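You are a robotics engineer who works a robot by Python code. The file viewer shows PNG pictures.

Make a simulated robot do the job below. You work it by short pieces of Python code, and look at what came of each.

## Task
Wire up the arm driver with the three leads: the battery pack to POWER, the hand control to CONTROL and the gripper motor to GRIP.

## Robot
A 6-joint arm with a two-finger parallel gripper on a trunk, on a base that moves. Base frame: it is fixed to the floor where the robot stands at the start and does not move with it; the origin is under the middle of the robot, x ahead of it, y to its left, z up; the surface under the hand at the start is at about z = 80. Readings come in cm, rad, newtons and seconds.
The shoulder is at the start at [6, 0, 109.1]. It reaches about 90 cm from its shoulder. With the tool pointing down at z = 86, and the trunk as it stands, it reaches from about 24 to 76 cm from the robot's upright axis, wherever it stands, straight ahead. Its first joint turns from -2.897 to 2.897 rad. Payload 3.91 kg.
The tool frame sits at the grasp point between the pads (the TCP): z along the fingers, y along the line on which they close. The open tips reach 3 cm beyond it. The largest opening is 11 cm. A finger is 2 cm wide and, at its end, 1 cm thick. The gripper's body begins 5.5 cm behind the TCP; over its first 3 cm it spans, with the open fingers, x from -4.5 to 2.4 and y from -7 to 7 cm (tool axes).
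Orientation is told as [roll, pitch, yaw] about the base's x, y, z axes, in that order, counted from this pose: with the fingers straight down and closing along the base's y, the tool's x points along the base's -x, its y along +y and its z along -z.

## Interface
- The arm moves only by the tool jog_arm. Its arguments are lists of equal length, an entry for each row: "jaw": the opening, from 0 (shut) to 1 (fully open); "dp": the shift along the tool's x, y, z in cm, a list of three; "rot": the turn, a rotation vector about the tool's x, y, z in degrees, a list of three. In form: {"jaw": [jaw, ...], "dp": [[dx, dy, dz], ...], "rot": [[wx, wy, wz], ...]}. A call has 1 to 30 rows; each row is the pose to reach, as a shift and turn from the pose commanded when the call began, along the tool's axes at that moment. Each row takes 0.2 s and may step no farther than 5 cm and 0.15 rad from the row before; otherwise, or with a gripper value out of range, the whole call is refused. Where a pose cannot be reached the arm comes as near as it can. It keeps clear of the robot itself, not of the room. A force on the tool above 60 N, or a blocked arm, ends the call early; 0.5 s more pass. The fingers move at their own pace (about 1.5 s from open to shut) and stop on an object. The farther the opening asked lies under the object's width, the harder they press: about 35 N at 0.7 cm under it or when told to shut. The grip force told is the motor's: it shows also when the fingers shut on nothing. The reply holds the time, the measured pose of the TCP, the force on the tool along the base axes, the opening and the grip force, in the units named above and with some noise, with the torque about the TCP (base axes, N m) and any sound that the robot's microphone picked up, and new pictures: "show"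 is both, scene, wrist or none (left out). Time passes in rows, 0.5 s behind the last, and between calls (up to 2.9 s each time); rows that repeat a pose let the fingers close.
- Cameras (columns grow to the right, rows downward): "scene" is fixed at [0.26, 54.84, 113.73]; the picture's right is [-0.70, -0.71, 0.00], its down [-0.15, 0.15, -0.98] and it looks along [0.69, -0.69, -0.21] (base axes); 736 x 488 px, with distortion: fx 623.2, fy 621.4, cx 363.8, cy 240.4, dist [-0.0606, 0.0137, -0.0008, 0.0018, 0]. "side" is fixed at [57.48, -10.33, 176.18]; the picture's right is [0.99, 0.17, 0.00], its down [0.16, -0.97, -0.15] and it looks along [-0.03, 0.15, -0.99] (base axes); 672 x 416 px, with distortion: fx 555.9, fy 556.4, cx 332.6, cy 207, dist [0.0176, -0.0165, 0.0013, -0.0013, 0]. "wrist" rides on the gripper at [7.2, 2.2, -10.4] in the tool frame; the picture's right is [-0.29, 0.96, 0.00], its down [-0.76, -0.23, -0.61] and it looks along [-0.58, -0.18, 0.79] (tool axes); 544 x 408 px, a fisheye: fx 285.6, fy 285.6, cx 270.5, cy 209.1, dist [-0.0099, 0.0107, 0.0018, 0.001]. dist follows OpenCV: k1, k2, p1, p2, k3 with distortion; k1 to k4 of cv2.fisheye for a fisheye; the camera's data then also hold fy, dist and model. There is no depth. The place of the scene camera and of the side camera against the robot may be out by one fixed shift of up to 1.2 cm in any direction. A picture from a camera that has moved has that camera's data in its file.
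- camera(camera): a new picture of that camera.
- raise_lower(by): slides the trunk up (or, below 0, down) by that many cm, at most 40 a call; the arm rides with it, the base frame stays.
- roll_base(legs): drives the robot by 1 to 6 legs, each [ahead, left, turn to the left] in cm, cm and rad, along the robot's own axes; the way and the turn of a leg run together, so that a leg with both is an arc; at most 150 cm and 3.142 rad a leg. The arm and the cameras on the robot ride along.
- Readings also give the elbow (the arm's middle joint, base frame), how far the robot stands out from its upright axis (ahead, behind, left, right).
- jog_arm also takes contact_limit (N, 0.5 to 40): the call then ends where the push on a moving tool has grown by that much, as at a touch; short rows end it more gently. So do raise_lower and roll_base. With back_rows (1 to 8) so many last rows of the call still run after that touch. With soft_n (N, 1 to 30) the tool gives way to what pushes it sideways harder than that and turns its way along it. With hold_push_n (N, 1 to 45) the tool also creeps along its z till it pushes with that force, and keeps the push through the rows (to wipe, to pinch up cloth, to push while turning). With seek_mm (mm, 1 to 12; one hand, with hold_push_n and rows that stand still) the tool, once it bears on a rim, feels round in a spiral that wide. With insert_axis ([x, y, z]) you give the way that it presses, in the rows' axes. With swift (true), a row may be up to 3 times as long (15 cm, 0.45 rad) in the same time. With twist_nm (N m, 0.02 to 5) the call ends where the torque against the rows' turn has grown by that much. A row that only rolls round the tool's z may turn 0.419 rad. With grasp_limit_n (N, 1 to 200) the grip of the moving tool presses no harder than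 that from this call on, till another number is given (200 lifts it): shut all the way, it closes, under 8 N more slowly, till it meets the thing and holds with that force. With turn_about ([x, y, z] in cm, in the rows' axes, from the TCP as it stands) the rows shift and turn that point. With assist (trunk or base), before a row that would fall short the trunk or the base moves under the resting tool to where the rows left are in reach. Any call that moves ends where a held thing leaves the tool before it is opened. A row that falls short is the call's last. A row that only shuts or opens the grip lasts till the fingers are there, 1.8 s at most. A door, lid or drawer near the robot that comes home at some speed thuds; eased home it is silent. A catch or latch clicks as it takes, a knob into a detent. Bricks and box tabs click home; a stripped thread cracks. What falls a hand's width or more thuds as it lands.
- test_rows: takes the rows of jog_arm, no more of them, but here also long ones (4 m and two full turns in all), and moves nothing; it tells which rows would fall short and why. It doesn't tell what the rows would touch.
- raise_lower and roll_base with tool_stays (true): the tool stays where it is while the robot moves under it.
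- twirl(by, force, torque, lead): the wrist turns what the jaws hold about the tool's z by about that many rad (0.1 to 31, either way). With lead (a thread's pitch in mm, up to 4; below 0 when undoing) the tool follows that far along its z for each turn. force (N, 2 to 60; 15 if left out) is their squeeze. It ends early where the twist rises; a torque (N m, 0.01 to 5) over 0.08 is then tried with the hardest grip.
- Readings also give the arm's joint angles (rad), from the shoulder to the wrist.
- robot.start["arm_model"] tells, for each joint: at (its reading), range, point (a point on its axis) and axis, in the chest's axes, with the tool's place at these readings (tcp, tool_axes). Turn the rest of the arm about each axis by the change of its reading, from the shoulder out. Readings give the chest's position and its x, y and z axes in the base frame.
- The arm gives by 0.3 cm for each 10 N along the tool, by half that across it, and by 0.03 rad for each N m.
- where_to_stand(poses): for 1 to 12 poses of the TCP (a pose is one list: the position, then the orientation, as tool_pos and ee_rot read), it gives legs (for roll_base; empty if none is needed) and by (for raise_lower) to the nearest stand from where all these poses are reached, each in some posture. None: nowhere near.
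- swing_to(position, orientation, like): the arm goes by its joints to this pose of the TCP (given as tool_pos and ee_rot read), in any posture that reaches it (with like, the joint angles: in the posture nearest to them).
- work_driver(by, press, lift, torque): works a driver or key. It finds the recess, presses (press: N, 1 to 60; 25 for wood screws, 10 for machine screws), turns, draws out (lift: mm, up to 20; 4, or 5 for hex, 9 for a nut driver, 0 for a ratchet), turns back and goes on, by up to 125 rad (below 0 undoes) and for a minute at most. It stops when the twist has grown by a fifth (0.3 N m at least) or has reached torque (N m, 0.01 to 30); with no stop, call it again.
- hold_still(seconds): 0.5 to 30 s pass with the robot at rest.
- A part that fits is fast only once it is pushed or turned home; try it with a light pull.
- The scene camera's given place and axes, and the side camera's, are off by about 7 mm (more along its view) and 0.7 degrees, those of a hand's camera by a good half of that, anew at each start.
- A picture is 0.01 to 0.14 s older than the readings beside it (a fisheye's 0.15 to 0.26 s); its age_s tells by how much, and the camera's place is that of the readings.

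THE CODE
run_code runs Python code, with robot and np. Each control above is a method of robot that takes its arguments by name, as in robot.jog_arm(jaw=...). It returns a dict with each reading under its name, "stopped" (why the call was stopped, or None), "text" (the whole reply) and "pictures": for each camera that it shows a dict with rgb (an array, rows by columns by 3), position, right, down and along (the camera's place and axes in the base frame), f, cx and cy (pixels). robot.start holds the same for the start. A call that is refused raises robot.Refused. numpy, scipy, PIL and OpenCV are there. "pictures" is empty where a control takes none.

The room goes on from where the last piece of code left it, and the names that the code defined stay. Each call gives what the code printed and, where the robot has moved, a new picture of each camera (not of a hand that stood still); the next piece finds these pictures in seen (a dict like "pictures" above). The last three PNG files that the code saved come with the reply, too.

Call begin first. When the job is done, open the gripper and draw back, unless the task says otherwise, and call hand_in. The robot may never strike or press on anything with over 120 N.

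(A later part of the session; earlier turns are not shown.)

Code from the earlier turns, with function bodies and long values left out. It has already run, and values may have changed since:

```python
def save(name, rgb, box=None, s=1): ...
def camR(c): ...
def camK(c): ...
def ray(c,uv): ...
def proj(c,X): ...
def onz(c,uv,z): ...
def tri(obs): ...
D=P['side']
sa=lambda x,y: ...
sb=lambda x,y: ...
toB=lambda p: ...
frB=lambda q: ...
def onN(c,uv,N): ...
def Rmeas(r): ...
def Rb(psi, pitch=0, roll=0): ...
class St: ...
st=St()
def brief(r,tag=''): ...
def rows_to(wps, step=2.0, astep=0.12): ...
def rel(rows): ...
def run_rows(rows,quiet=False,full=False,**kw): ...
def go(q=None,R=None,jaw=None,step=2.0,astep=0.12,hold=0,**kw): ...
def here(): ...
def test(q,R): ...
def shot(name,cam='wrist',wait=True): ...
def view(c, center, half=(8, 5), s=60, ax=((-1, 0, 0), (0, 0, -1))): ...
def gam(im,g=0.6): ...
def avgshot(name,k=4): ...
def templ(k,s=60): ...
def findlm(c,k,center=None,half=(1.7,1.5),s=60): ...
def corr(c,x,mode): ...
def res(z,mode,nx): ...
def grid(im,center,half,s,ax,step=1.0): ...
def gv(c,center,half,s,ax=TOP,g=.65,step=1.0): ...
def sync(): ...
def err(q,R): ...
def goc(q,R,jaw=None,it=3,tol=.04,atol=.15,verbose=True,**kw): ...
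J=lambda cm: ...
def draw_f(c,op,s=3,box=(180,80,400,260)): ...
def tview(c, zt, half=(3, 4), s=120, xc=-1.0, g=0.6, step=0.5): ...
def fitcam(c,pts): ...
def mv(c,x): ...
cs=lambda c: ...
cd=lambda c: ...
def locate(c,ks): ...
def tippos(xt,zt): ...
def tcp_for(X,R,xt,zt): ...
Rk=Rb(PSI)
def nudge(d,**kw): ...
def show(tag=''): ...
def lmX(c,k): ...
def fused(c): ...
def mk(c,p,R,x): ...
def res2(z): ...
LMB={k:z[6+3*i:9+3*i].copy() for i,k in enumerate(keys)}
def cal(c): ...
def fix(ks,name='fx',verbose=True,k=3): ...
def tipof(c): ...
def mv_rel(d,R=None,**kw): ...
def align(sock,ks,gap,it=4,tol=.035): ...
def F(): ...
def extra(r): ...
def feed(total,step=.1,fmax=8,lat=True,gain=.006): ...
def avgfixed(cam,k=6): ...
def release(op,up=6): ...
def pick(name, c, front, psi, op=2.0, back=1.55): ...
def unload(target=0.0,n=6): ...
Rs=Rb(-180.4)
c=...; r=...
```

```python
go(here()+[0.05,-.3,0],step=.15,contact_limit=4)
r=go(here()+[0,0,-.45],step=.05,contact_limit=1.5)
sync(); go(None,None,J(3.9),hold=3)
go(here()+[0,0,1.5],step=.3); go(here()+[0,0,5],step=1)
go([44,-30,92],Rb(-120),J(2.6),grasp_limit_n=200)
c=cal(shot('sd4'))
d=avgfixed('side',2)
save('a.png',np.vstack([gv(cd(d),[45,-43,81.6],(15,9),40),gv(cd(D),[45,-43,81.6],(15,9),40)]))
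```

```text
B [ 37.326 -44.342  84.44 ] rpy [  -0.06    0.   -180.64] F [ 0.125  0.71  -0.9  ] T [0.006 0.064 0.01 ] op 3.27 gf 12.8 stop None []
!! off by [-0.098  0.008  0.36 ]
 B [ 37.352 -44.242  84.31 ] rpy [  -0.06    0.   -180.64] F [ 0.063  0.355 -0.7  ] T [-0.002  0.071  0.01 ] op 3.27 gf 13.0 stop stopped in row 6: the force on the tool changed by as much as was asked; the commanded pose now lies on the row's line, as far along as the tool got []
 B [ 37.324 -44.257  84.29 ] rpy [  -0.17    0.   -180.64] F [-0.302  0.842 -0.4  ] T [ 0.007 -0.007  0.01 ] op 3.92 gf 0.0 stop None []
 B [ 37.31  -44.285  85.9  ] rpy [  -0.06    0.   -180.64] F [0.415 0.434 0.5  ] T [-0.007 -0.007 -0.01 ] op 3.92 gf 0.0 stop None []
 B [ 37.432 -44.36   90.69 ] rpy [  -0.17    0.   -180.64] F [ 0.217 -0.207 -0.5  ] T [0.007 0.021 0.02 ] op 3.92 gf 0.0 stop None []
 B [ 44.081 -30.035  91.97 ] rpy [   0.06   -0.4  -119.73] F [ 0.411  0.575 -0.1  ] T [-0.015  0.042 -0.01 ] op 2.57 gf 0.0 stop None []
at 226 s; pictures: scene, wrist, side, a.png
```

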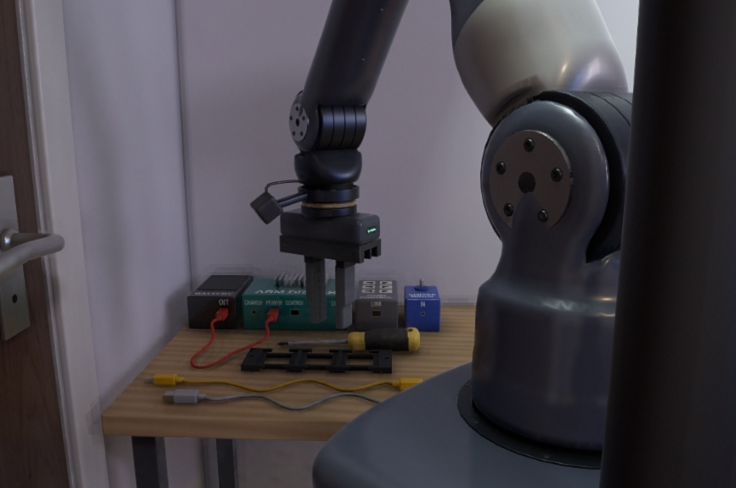

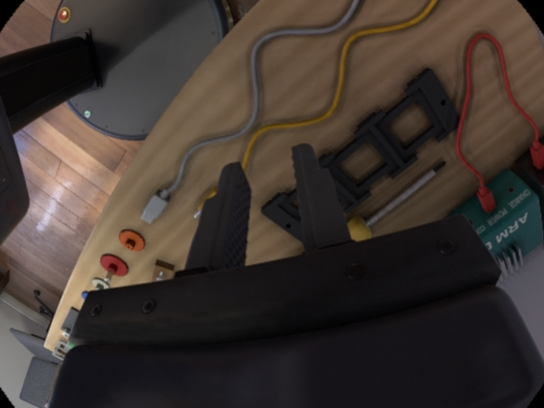

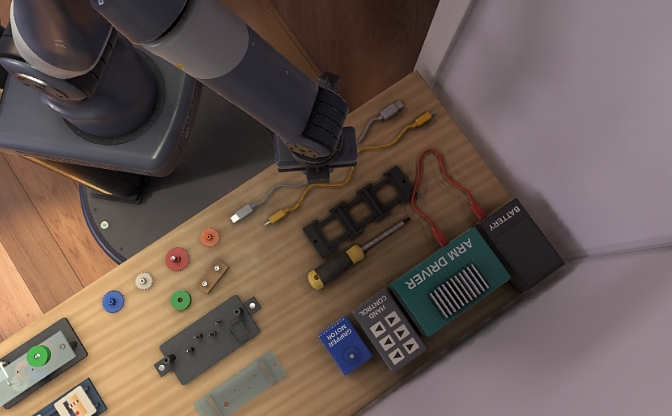

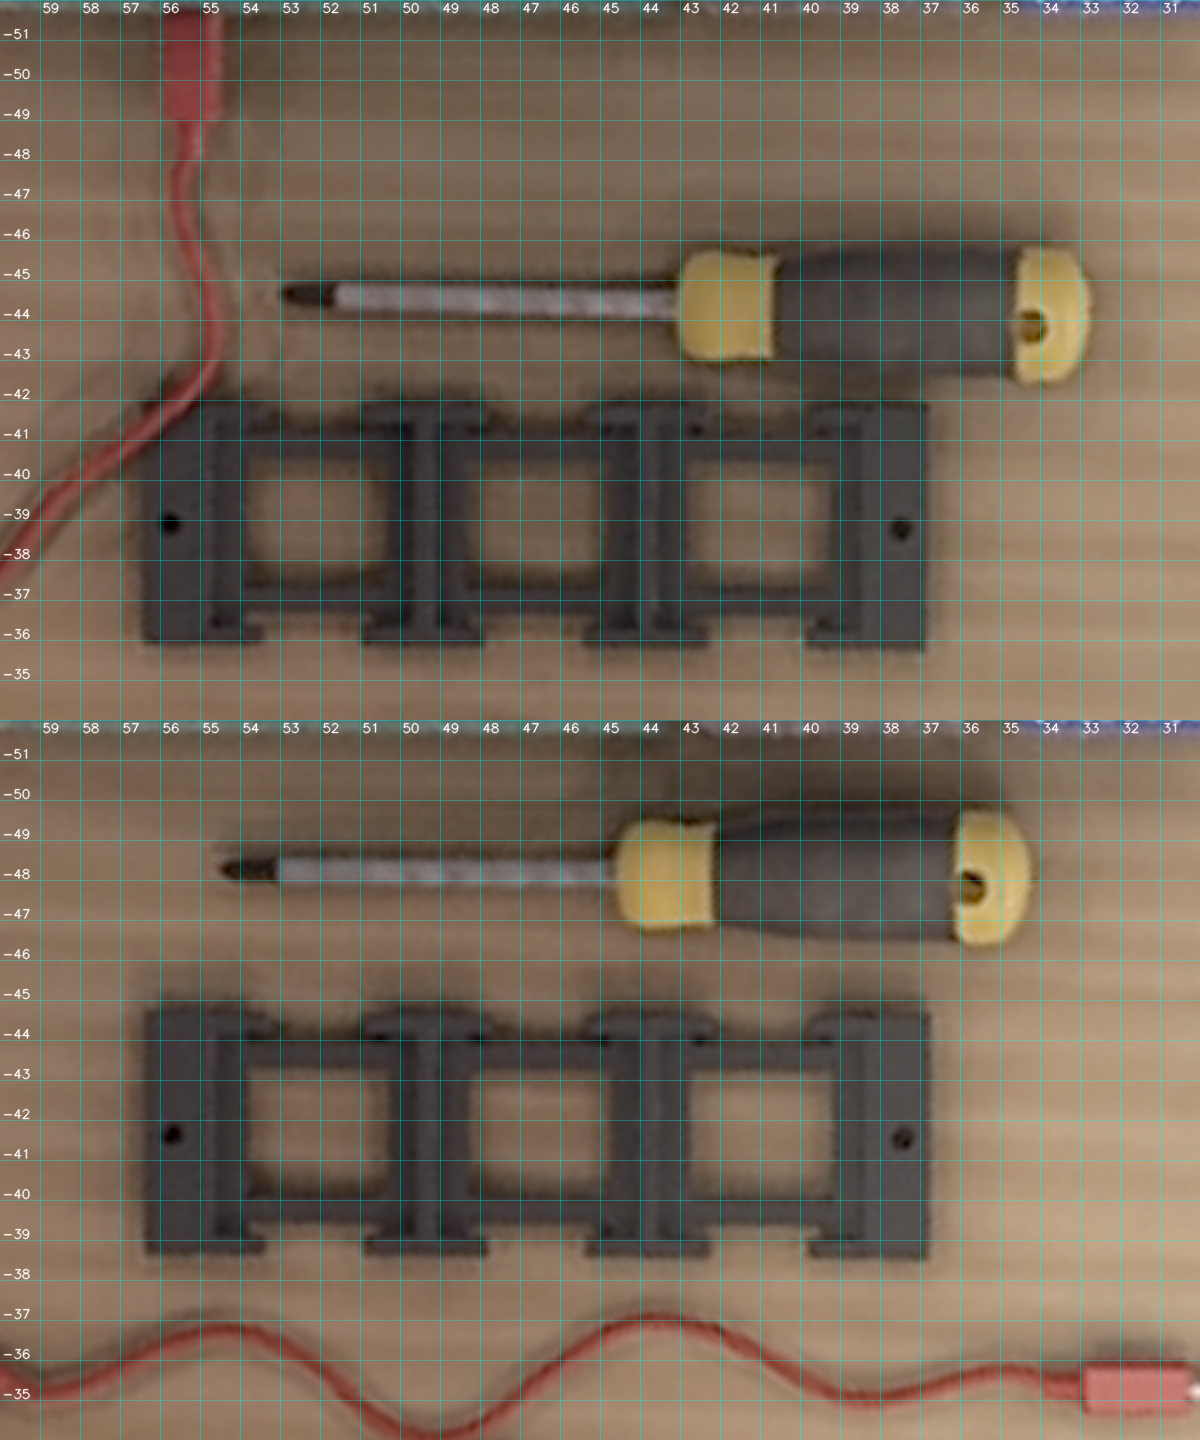

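```python
print(test([30.8,-27.7,86],Rb(-180.4))); print(test([30.8,-27.7,83.1],Rb(-180.4)))
print('chest corner',toB(onz(cd(d),(178,172),90)),toB(onz(cd(d),(150,178),88)))
sync()
run_rows(rows_to([(frB([36,-30,90]),Rb(-180),J(2.6)),(frB([31,-27.8,86]),Rb(-180.4),J(2.6))],step=1.2))
c=cal(avgshot('g1',2)); print(st.r['joint angles'])
save('a.png',gv(c,[31,-28,81.2],(6,4.5),100))
```

```text
every row is in reach
every row is in reach
chest corner [ 25.8  -18.49  90.  ] [ 21.419 -16.133  88.   ]
 B [ 30.816 -27.705  86.03 ] rpy [  -0.17   -0.11 -180.24] F [-0.079  0.352  0.6  ] T [ 0.014  0.    -0.03 ] op 2.57 gf 0.0 stop None []
[0.543, 0.66, 0.0, 2.22, 0.0, 0.265, 1.84]
at 230 s; pictures: scene, wrist, side, a.png
```

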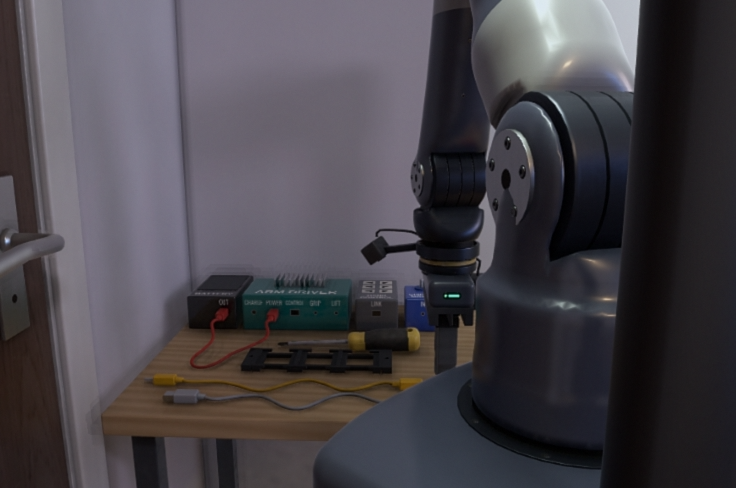

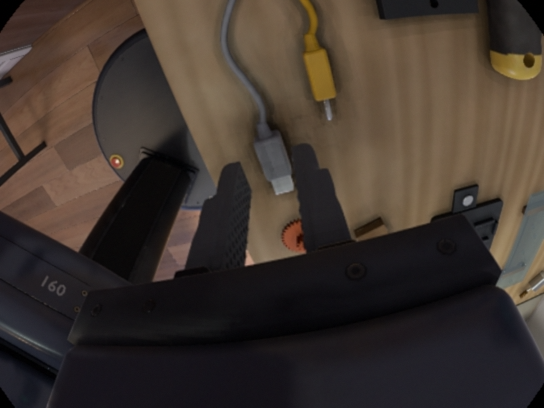

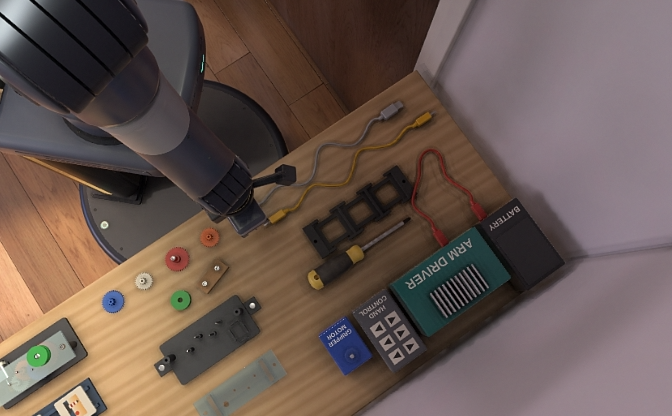

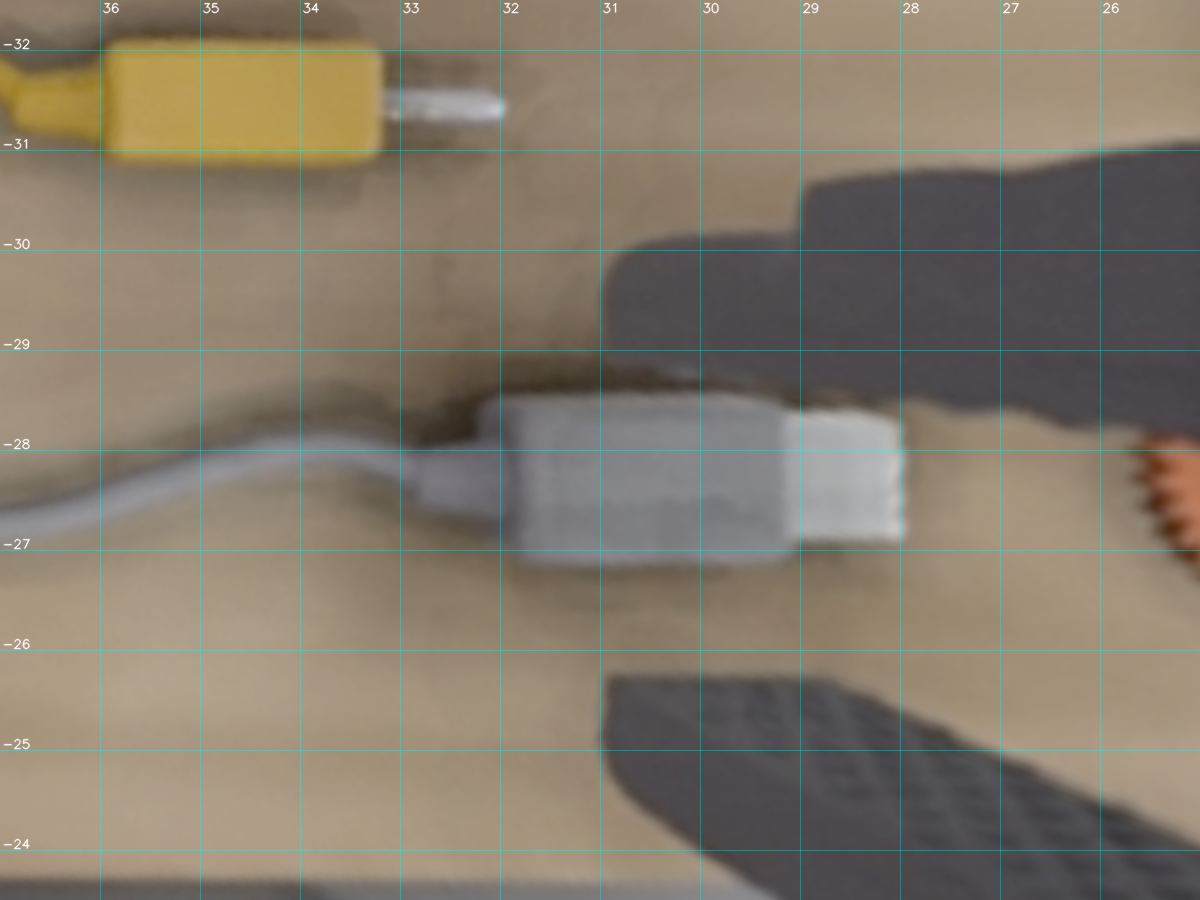

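```python
if pick('gryR',c,[29.12,-27.68],-180.4,2.6,back=1.6):
    c0=cal(shot('g2'))
    mv_rel([0,0,4],step=.7)
    c=cal(shot('g3')); brief(st.r); print('fused grasp z',c0['tp'][2])
    save('a.png',np.hstack([tview(c0,1.92),tview(c,1.92)]))
```

```text
B [ 30.71  -27.729  83.58 ] rpy [  -0.17   -0.11 -180.69] F [ 0.349  0.22  -0.9  ] T [-0.035 -0.036  0.01 ] op 2.57 gf 0.1 stop None []
!! off by [-0.02   0.046  0.41 ]
touch z 82.96 [-0.519  1.049  0.6  ]
 B [ 30.567 -27.662  83.05 ] rpy [   0.34   -0.11 -180.69] F [0.056 0.638 0.   ] T [-0.015  0.028 -0.01 ] op 1.48 gf 35.7 stop None []
 B [ 30.829 -27.663  87.15 ] rpy [   0.34   -0.11 -180.69] F [ 0.625  0.509 -0.8  ] T [-0.042 -0.015 -0.01 ] op 1.48 gf 34.4 stop None []
fused grasp z 82.96480170485441
at 238 s; pictures: scene, wrist, side, a.png
```

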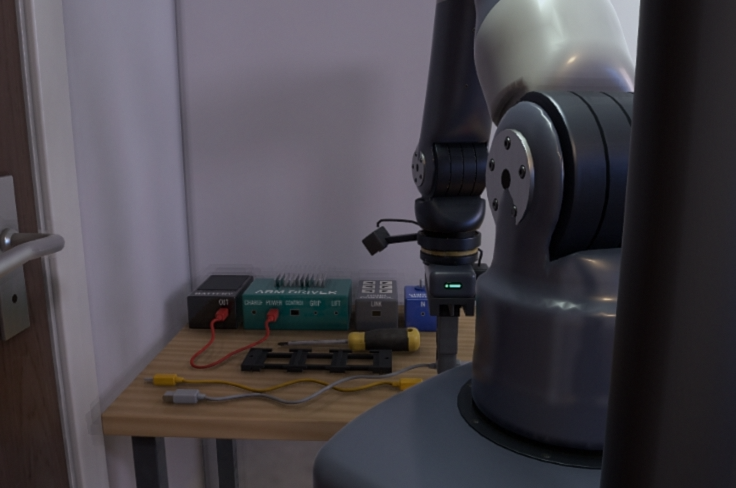

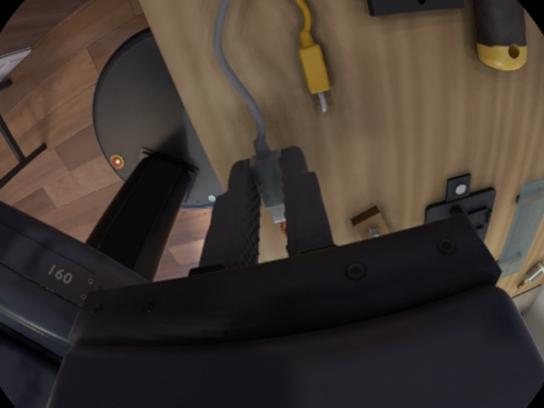

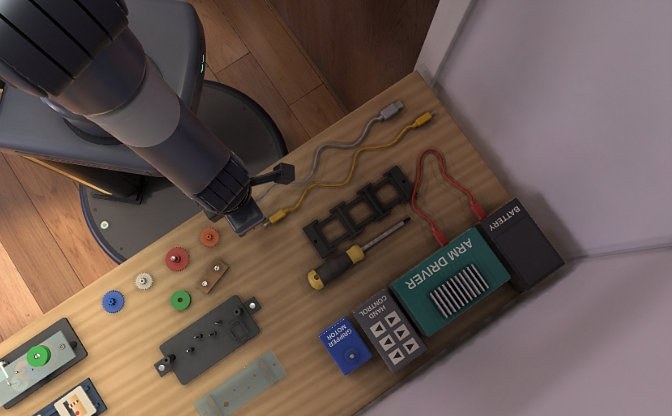

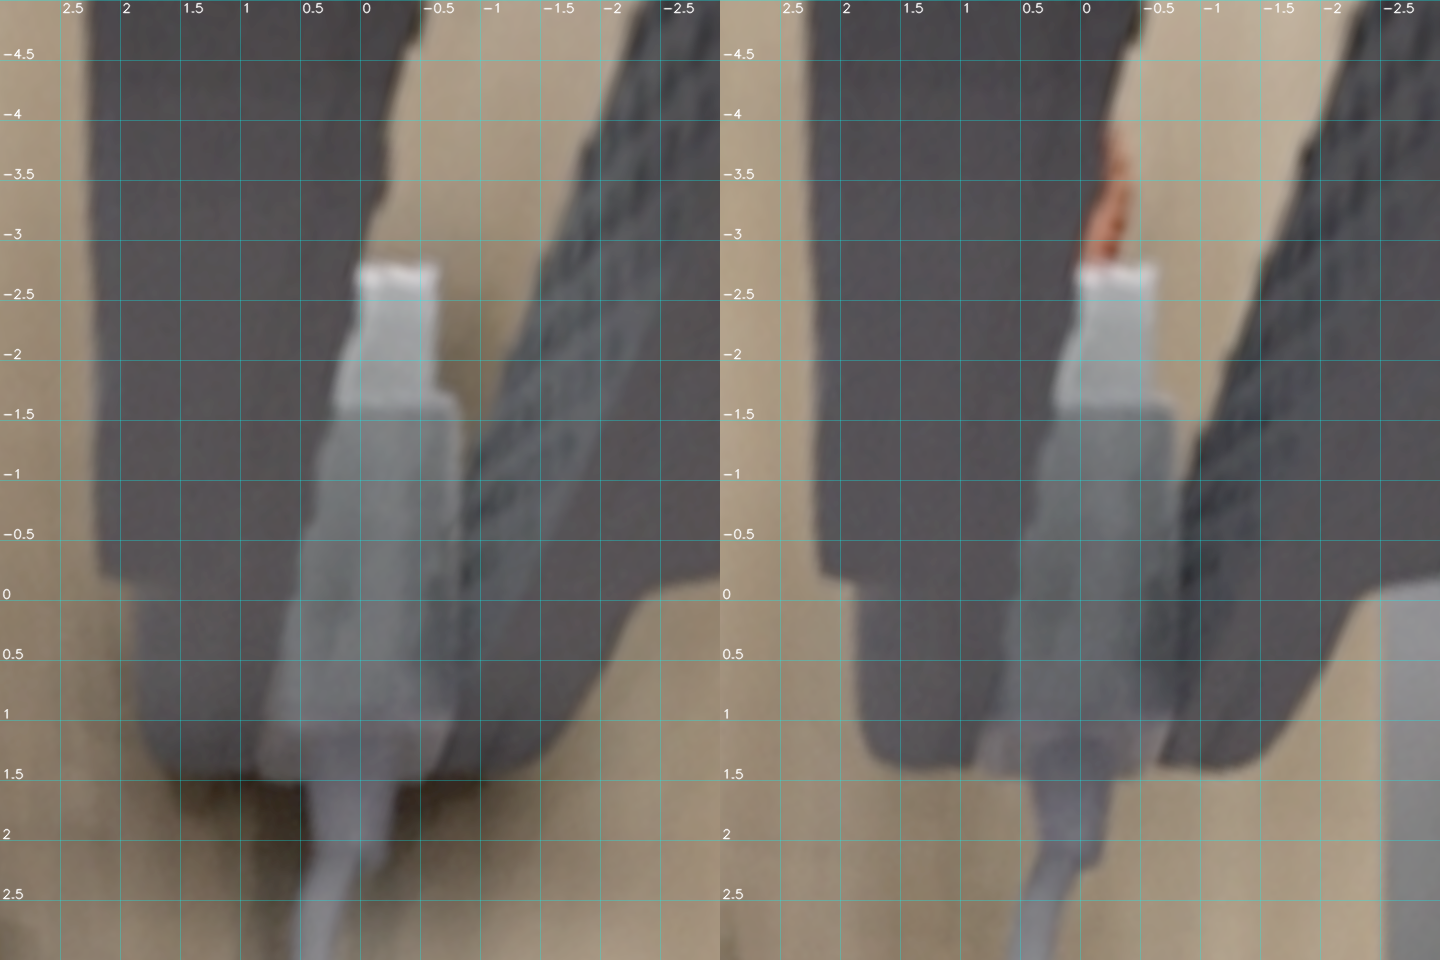

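```python
TIP=np.array([-2.95,.05,2.47]); XT,ZT=TIP[0],TIP[2]
sync()
q=tcp_for(LMB['LINK']+[0,.7,0],Rk,XT,ZT); print(q)
run_rows(rows_to([(frB([30.5,-30,89]),Rb(-175),0),(frB([31.5,-37,89.5]),Rb(-150),0),(frB([36,-44,89]),Rb(-112),0),(frB(q+[0,0,2.5]),Rk,0)],step=.8,astep=.07))
c=cal(shot('g4')); s=avgfixed('scene',2); d=avgfixed('side',1)
save('b.png',gam(s['rgb'],.7),(130,250,490,430),4)
```

```text
[ 39.083 -48.017  85.456]
 B [ 39.219 -47.991  87.86 ] rpy [  0.11   0.23 -90.28] F [0.49  0.223 0.   ] T [ 0.007 -0.007  0.01 ] op 1.48 gf 35.3 stop None []
at 246 s; pictures: scene, wrist, side, b.png
```

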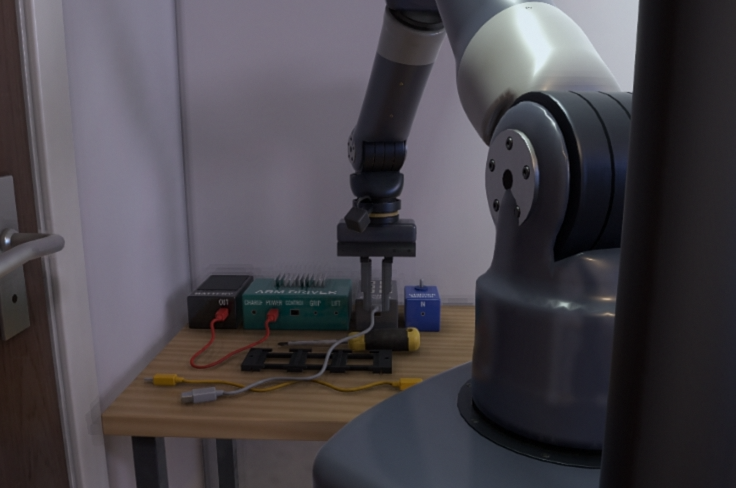

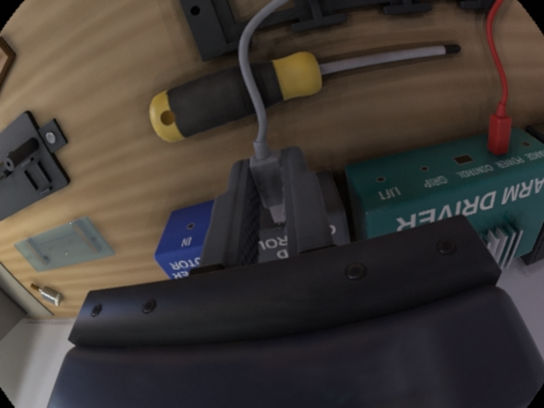

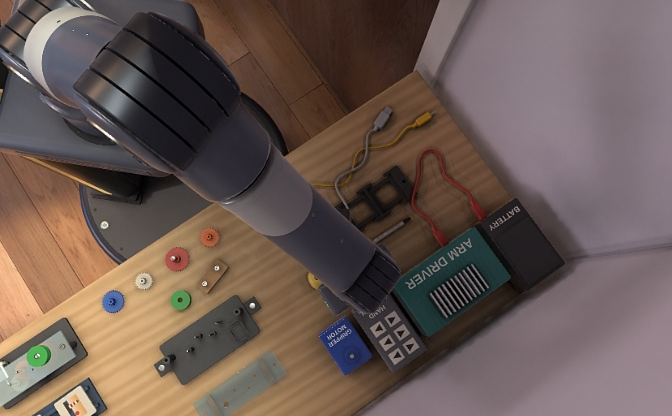

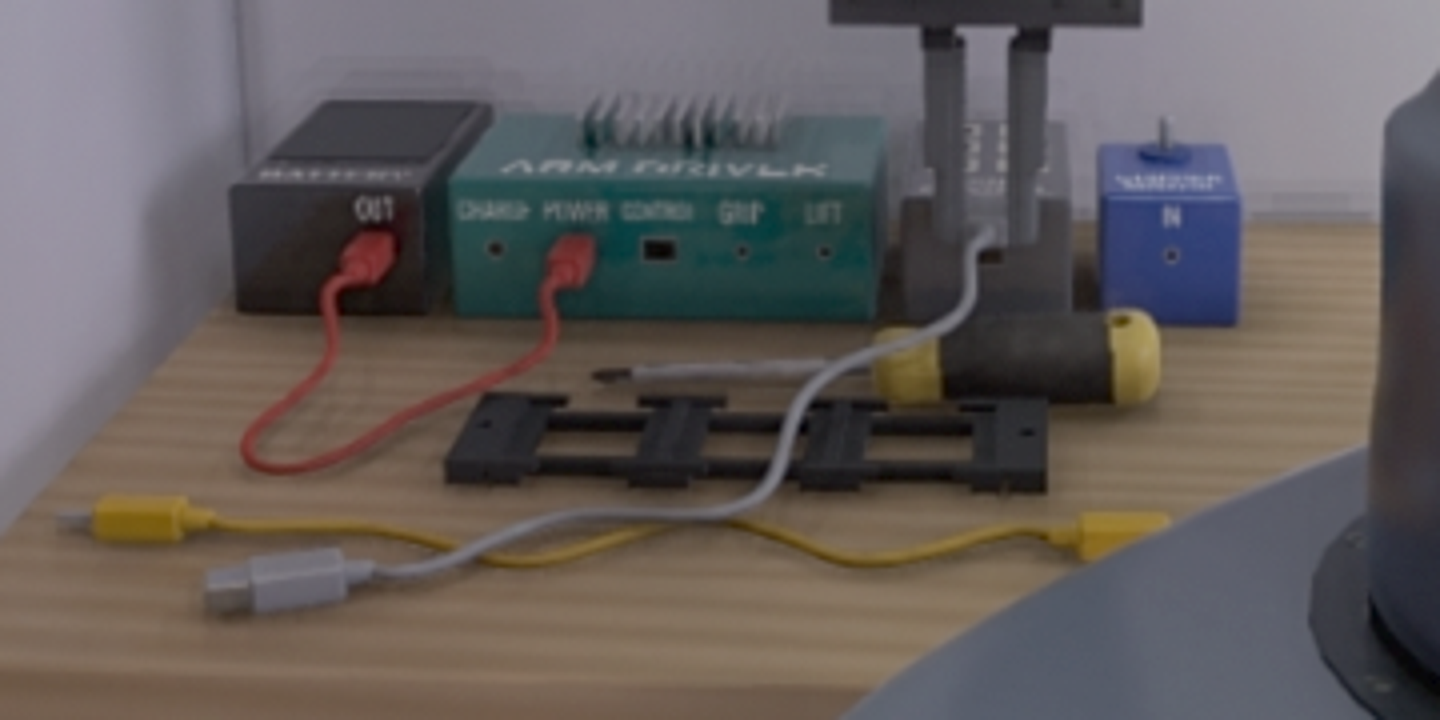

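```python
c=fix(['IN','LIFT','GRIP','CONTROL']); t=tipof(c); e=LMB['LINK']+[0,.5,0]-t; print(e)
mv_rel([e[0],e[1],0]); mv_rel([0,0,e[2]],step=.3,contact_limit=3); show()
c=align('LINK',['IN','LIFT','GRIP','CONTROL'],.35)
s=avgfixed('scene',2); save('b.png',gam(s['rgb'],.7),(310,280,450,380),8)
save('a.png',tview(c,1.9,g=.45))
```

```text
fix ['IN', 'LIFT', 'GRIP', 'CONTROL'] corr [-0.016  0.03  -0.03 ] maxres 0.7
[-0.041 -0.216 -2.339]
 tip [ 39.01  -51.174  83.014] rp [0.11 0.11] psi -90.28 F [-0.2 -0.8  0.4] T [-0.02 -0.01 -0.01] 
  fix ['IN', 'LIFT', 'GRIP', 'CONTROL'] corr [-0.03   0.012  0.067] maxres 1.3
tip [ 38.966 -51.171  82.991] to go [ 0.102 -0.146 -0.005]
  fix ['IN', 'LIFT', 'GRIP', 'CONTROL'] corr [ 0.05   0.033 -0.017] maxres 1.2
tip [ 39.072 -51.397  82.954] to go [-0.005  0.08   0.033]
at 250 s; pictures: scene, wrist, side, b.png, a.png
```

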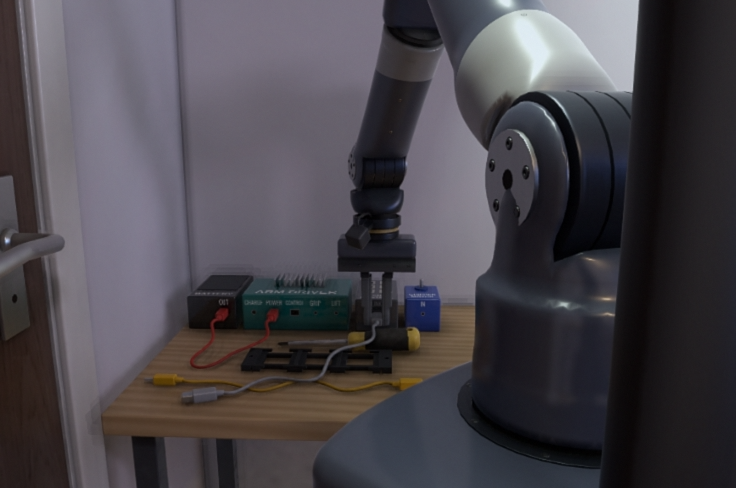

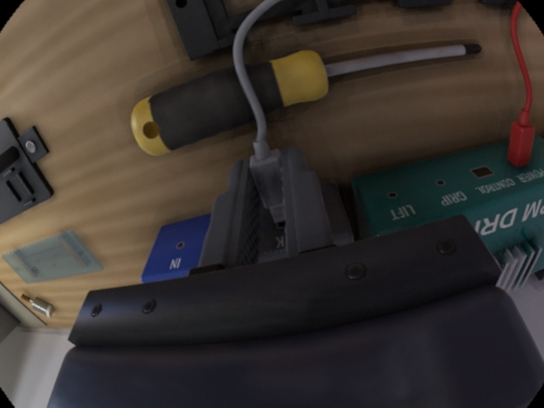

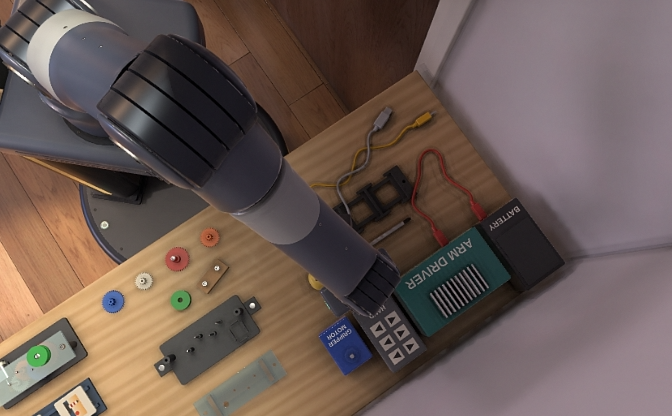

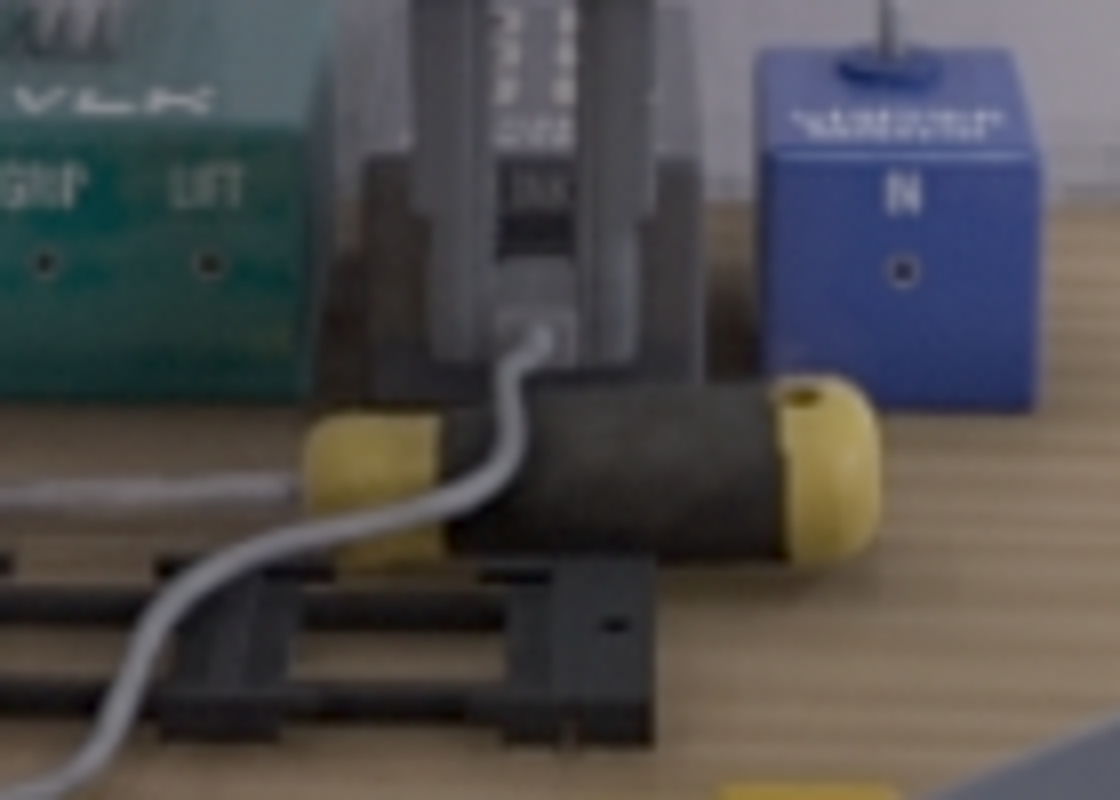

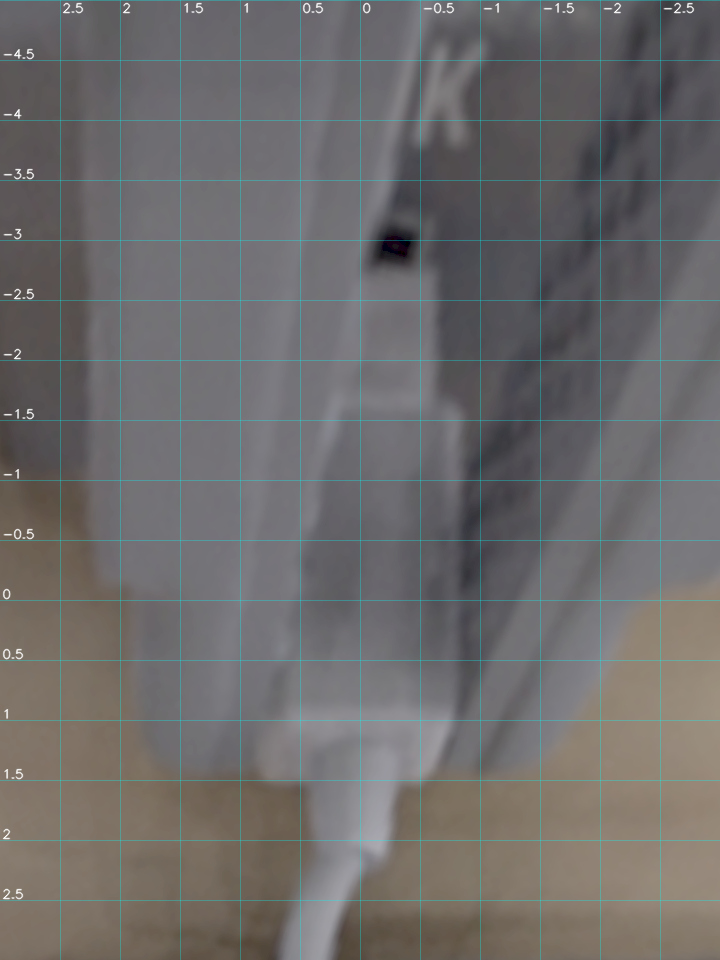

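```python
TIP=np.array([-2.95,-.035,2.47])
c=align('LINK',['IN','LIFT','GRIP','CONTROL'],.3,it=3)
a=tview(c,1.9,g=.45)
feed(1.0,fmax=7,gain=.012)
c=fix(['IN','LIFT','GRIP','CONTROL'],'i5'); print(tipof(c)-LMB['LINK'])
save('a.png',np.hstack([a,tview(c,1.9,g=.45)]))
```

```text
fix ['IN', 'LIFT', 'GRIP', 'CONTROL'] corr [ 0.05   0.032 -0.01 ] maxres 1.1
tip [ 38.987 -51.398  82.961] to go [0.08  0.031 0.026]
  fix ['IN', 'LIFT', 'GRIP', 'CONTROL'] corr [ 0.007 -0.031 -0.044] maxres 0.9
tip [ 39.031 -51.347  83.   ] to go [ 0.036 -0.02  -0.014]
  fix ['IN', 'LIFT', 'GRIP', 'CONTROL'] corr [0.075 0.029 0.031] maxres 1.4
tip [ 39.211 -51.362  82.961] to go [-0.144 -0.005  0.025]
0.10 tip [ 39.298 -51.394  83.034] rp [0.11 0.11] psi -90.28 F [ 0.4 -0.2  0.1] T [0.04 0.01 0.02] 
0.20 tip [ 39.033 -51.55   83.098] rp [0.11 0.23] psi -90.28 F [ 0.3  0.  -0.2] T [-0.    0.03  0.01] 
0.30 tip [ 39.227 -51.713  83.084] rp [0.11 0.11] psi -90.28 F [ 0.3 -0.2 -0.5] T [ 0.   -0.03 -0.02] 
0.40 tip [ 39.198 -51.672  83.024] rp [0.11 0.11] psi -90.28 F [-0.5 -0.  -0.3] T [ 0.02 -0.01 -0.02] 
0.50 tip [ 39.165 -51.839  83.031] rp [0.11 0.17] psi -90.45 F [-0.6  0.6 -0.6] T [ 0.04  0.02 -0.03] 
0.60 tip [ 39.156 -51.785  83.025] rp [0.11 0.29] psi -90.45 F [-1.7  2.8 -0.7] T [ 0.06  0.03 -0.04] 
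0.70 tip [ 39.125 -51.899  82.966] rp [0.   0.46] psi -90.34 F [-1.   3.  -0.6] T [ 0.09  0.04 -0.03] 
0.80 tip [ 39.119 -51.934  82.966] rp [0.   0.46] psi -90.34 F [-0.9  2.4 -0.5] T [ 0.11  0.04 -0.04] 
0.90 tip [ 39.164 -52.025  82.916] rp [0.   0.46] psi -90.45 F [-1.2  3.5  1.6] T [ 0.08  0.02 -0.01] 
1.00 tip [ 39.162 -52.223  83.016] rp [0.17 0.46] psi -90.45 F [-0.8  2.9 -0.4] T [ 0.12 -0.   -0.04] 
  fix ['IN', 'LIFT', 'GRIP', 'CONTROL'] corr [-0.06   0.037 -0.022] maxres 1.4
[ 0.034 -0.569 -0.033]
at 261 s; pictures: scene, wrist, side, a.png
```

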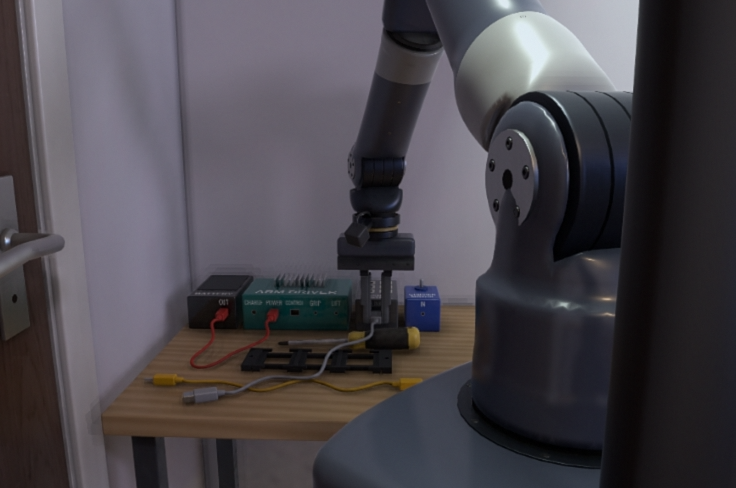

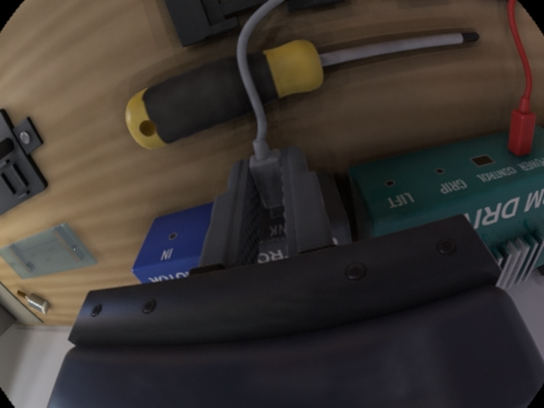

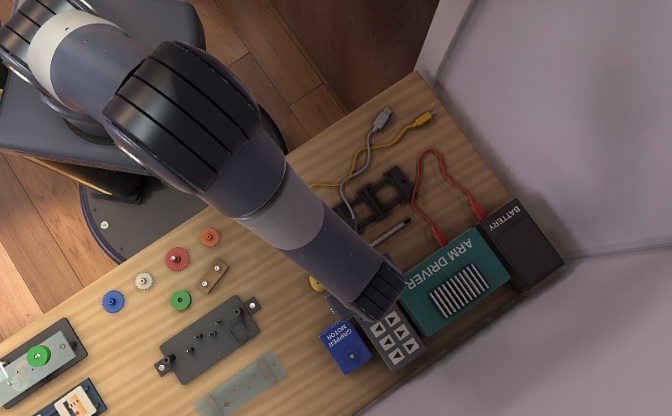

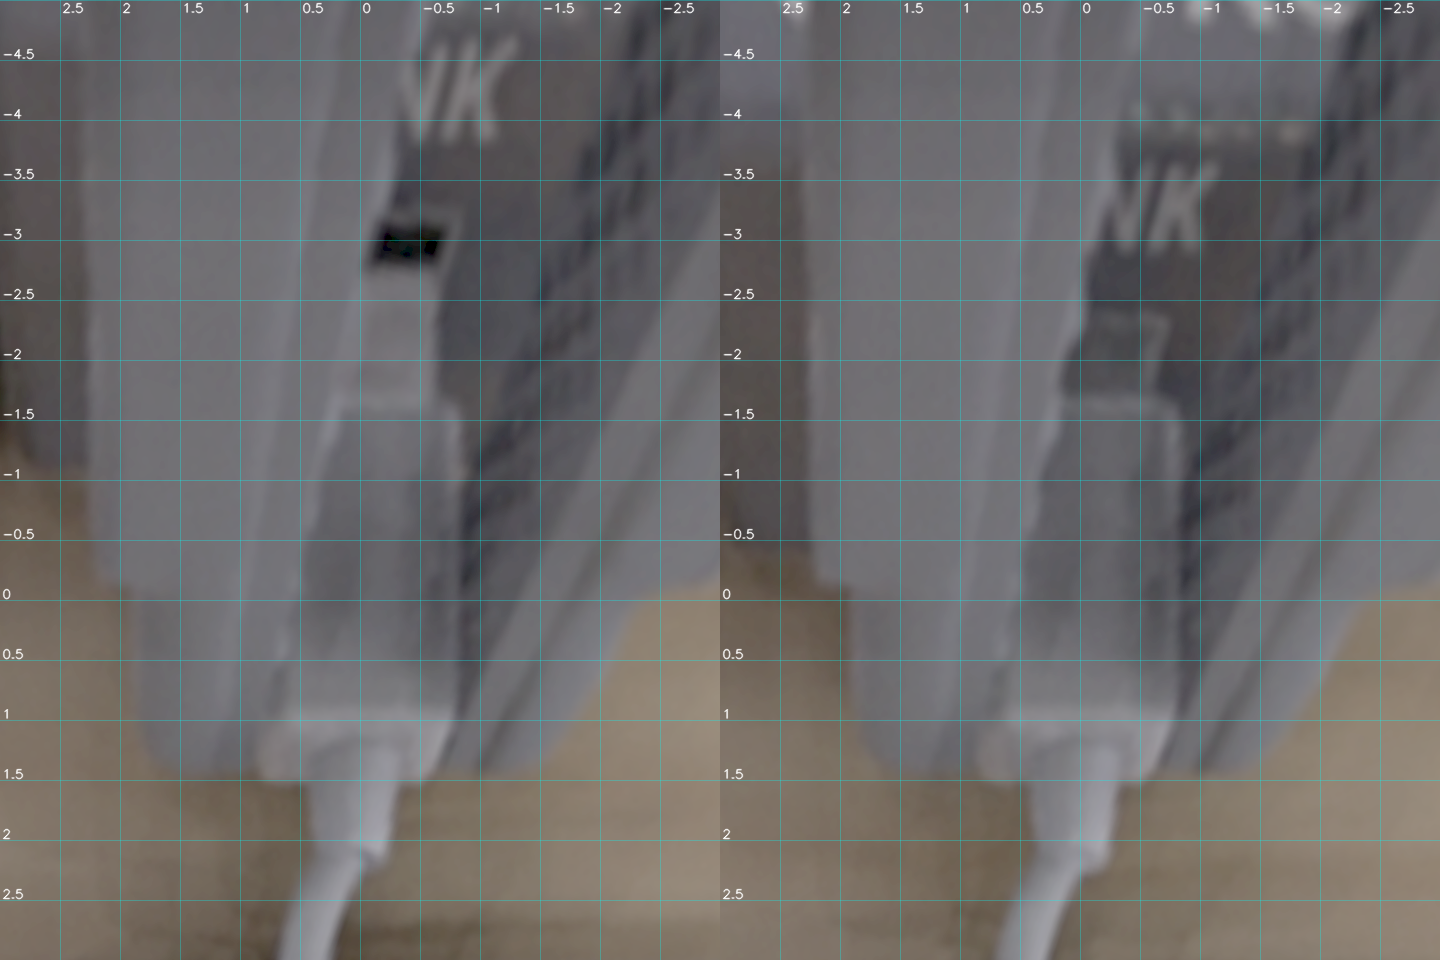

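```python
feed(2.0,fmax=15,gain=.012)
c=fix(['IN','LIFT','GRIP','CONTROL'],'i6'); print(tipof(c)-LMB['LINK'])
s=avgfixed('scene',2); save('b.png',gam(s['rgb'],.7),(310,280,450,380),8)
save('a.png',tview(c,1.9,g=.45))
```

```text
0.10 tip [ 39.156 -52.287  83.016] rp [0.17 0.46] psi -90.45 F [-0.6  4.  -0.7] T [ 0.11 -0.01 -0.03] 
0.20 tip [ 39.157 -52.31   83.041] rp [0.17 0.57] psi -90.45 F [-0.1  4.7 -0.3] T [ 0.13  0.02 -0.02] 
0.30 tip [ 39.169 -52.364  83.039] rp [0.17 0.8 ] psi -90.40 F [-1.1  6.1 -0.4] T [ 0.16  0.02 -0.03] 
0.40 tip [ 39.162 -52.399  82.939] rp [0.17 0.8 ] psi -90.40 F [-0.8  7.2 -0.4] T [ 0.16 -0.03 -0.01] 
0.50 tip [ 39.161 -52.458  82.942] rp [0.17 0.74] psi -90.45 F [-0.4  8.7  0.6] T [ 0.19 -0.02 -0.02] 
0.60 tip [ 39.205 -52.542  82.972] rp [0.17 0.74] psi -90.45 F [-0.6  9.7  0.6] T [0.22 0.01 0.  ] 
0.70 tip [ 39.21  -52.596  82.969] rp [0.11 0.8 ] psi -90.34 F [-0.2 11.1  1.1] T [ 0.23 -0.   -0.02] 
0.80 tip [ 39.212 -52.686  83.035] rp [0.11 0.69] psi -90.34 F [-1.2  8.   0.5] T [ 0.18  0.05 -0.01] 
0.90 tip [ 39.156 -53.02   82.905] rp [0.11 0.69] psi -90.34 F [-0.1  8.7  0.7] T [ 0.18 -0.02  0.02] 
    ['heard: snap']
1.00 tip [ 39.15  -53.084  82.895] rp [0.11 0.69] psi -90.34 F [-0.5  8.   0.3] T [ 0.18 -0.   -0.01] 
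1.10 tip [ 39.062 -52.953  83.049] rp [0.11 0.8 ] psi -90.34 F [-0.  11.3  1.4] T [ 0.23  0.01 -0.02] 
1.20 tip [ 39.064 -52.948  83.044] rp [0.17 1.09] psi -90.22 F [-0.3 14.2  1.6] T [ 0.27 -0.02 -0.01] 
1.30 tip [ 39.064 -52.948  83.044] rp [0.17 1.09] psi -90.22 F [-0.3 14.2  1.6] T [0.25 0.01 0.01] 
1.40 tip [ 39.061 -52.956  83.04 ] rp [0.   1.38] psi -90.28 F [ 0.  18.1  0.1] T [0.36 0.02 0.  ] 
  fix ['IN', 'LIFT', 'GRIP', 'CONTROL'] corr [ 0.058 -0.006 -0.041] maxres 0.9
[ 0.026 -1.263 -0.053]
at 271 s; pictures: scene, wrist, side, b.png, a.png
```

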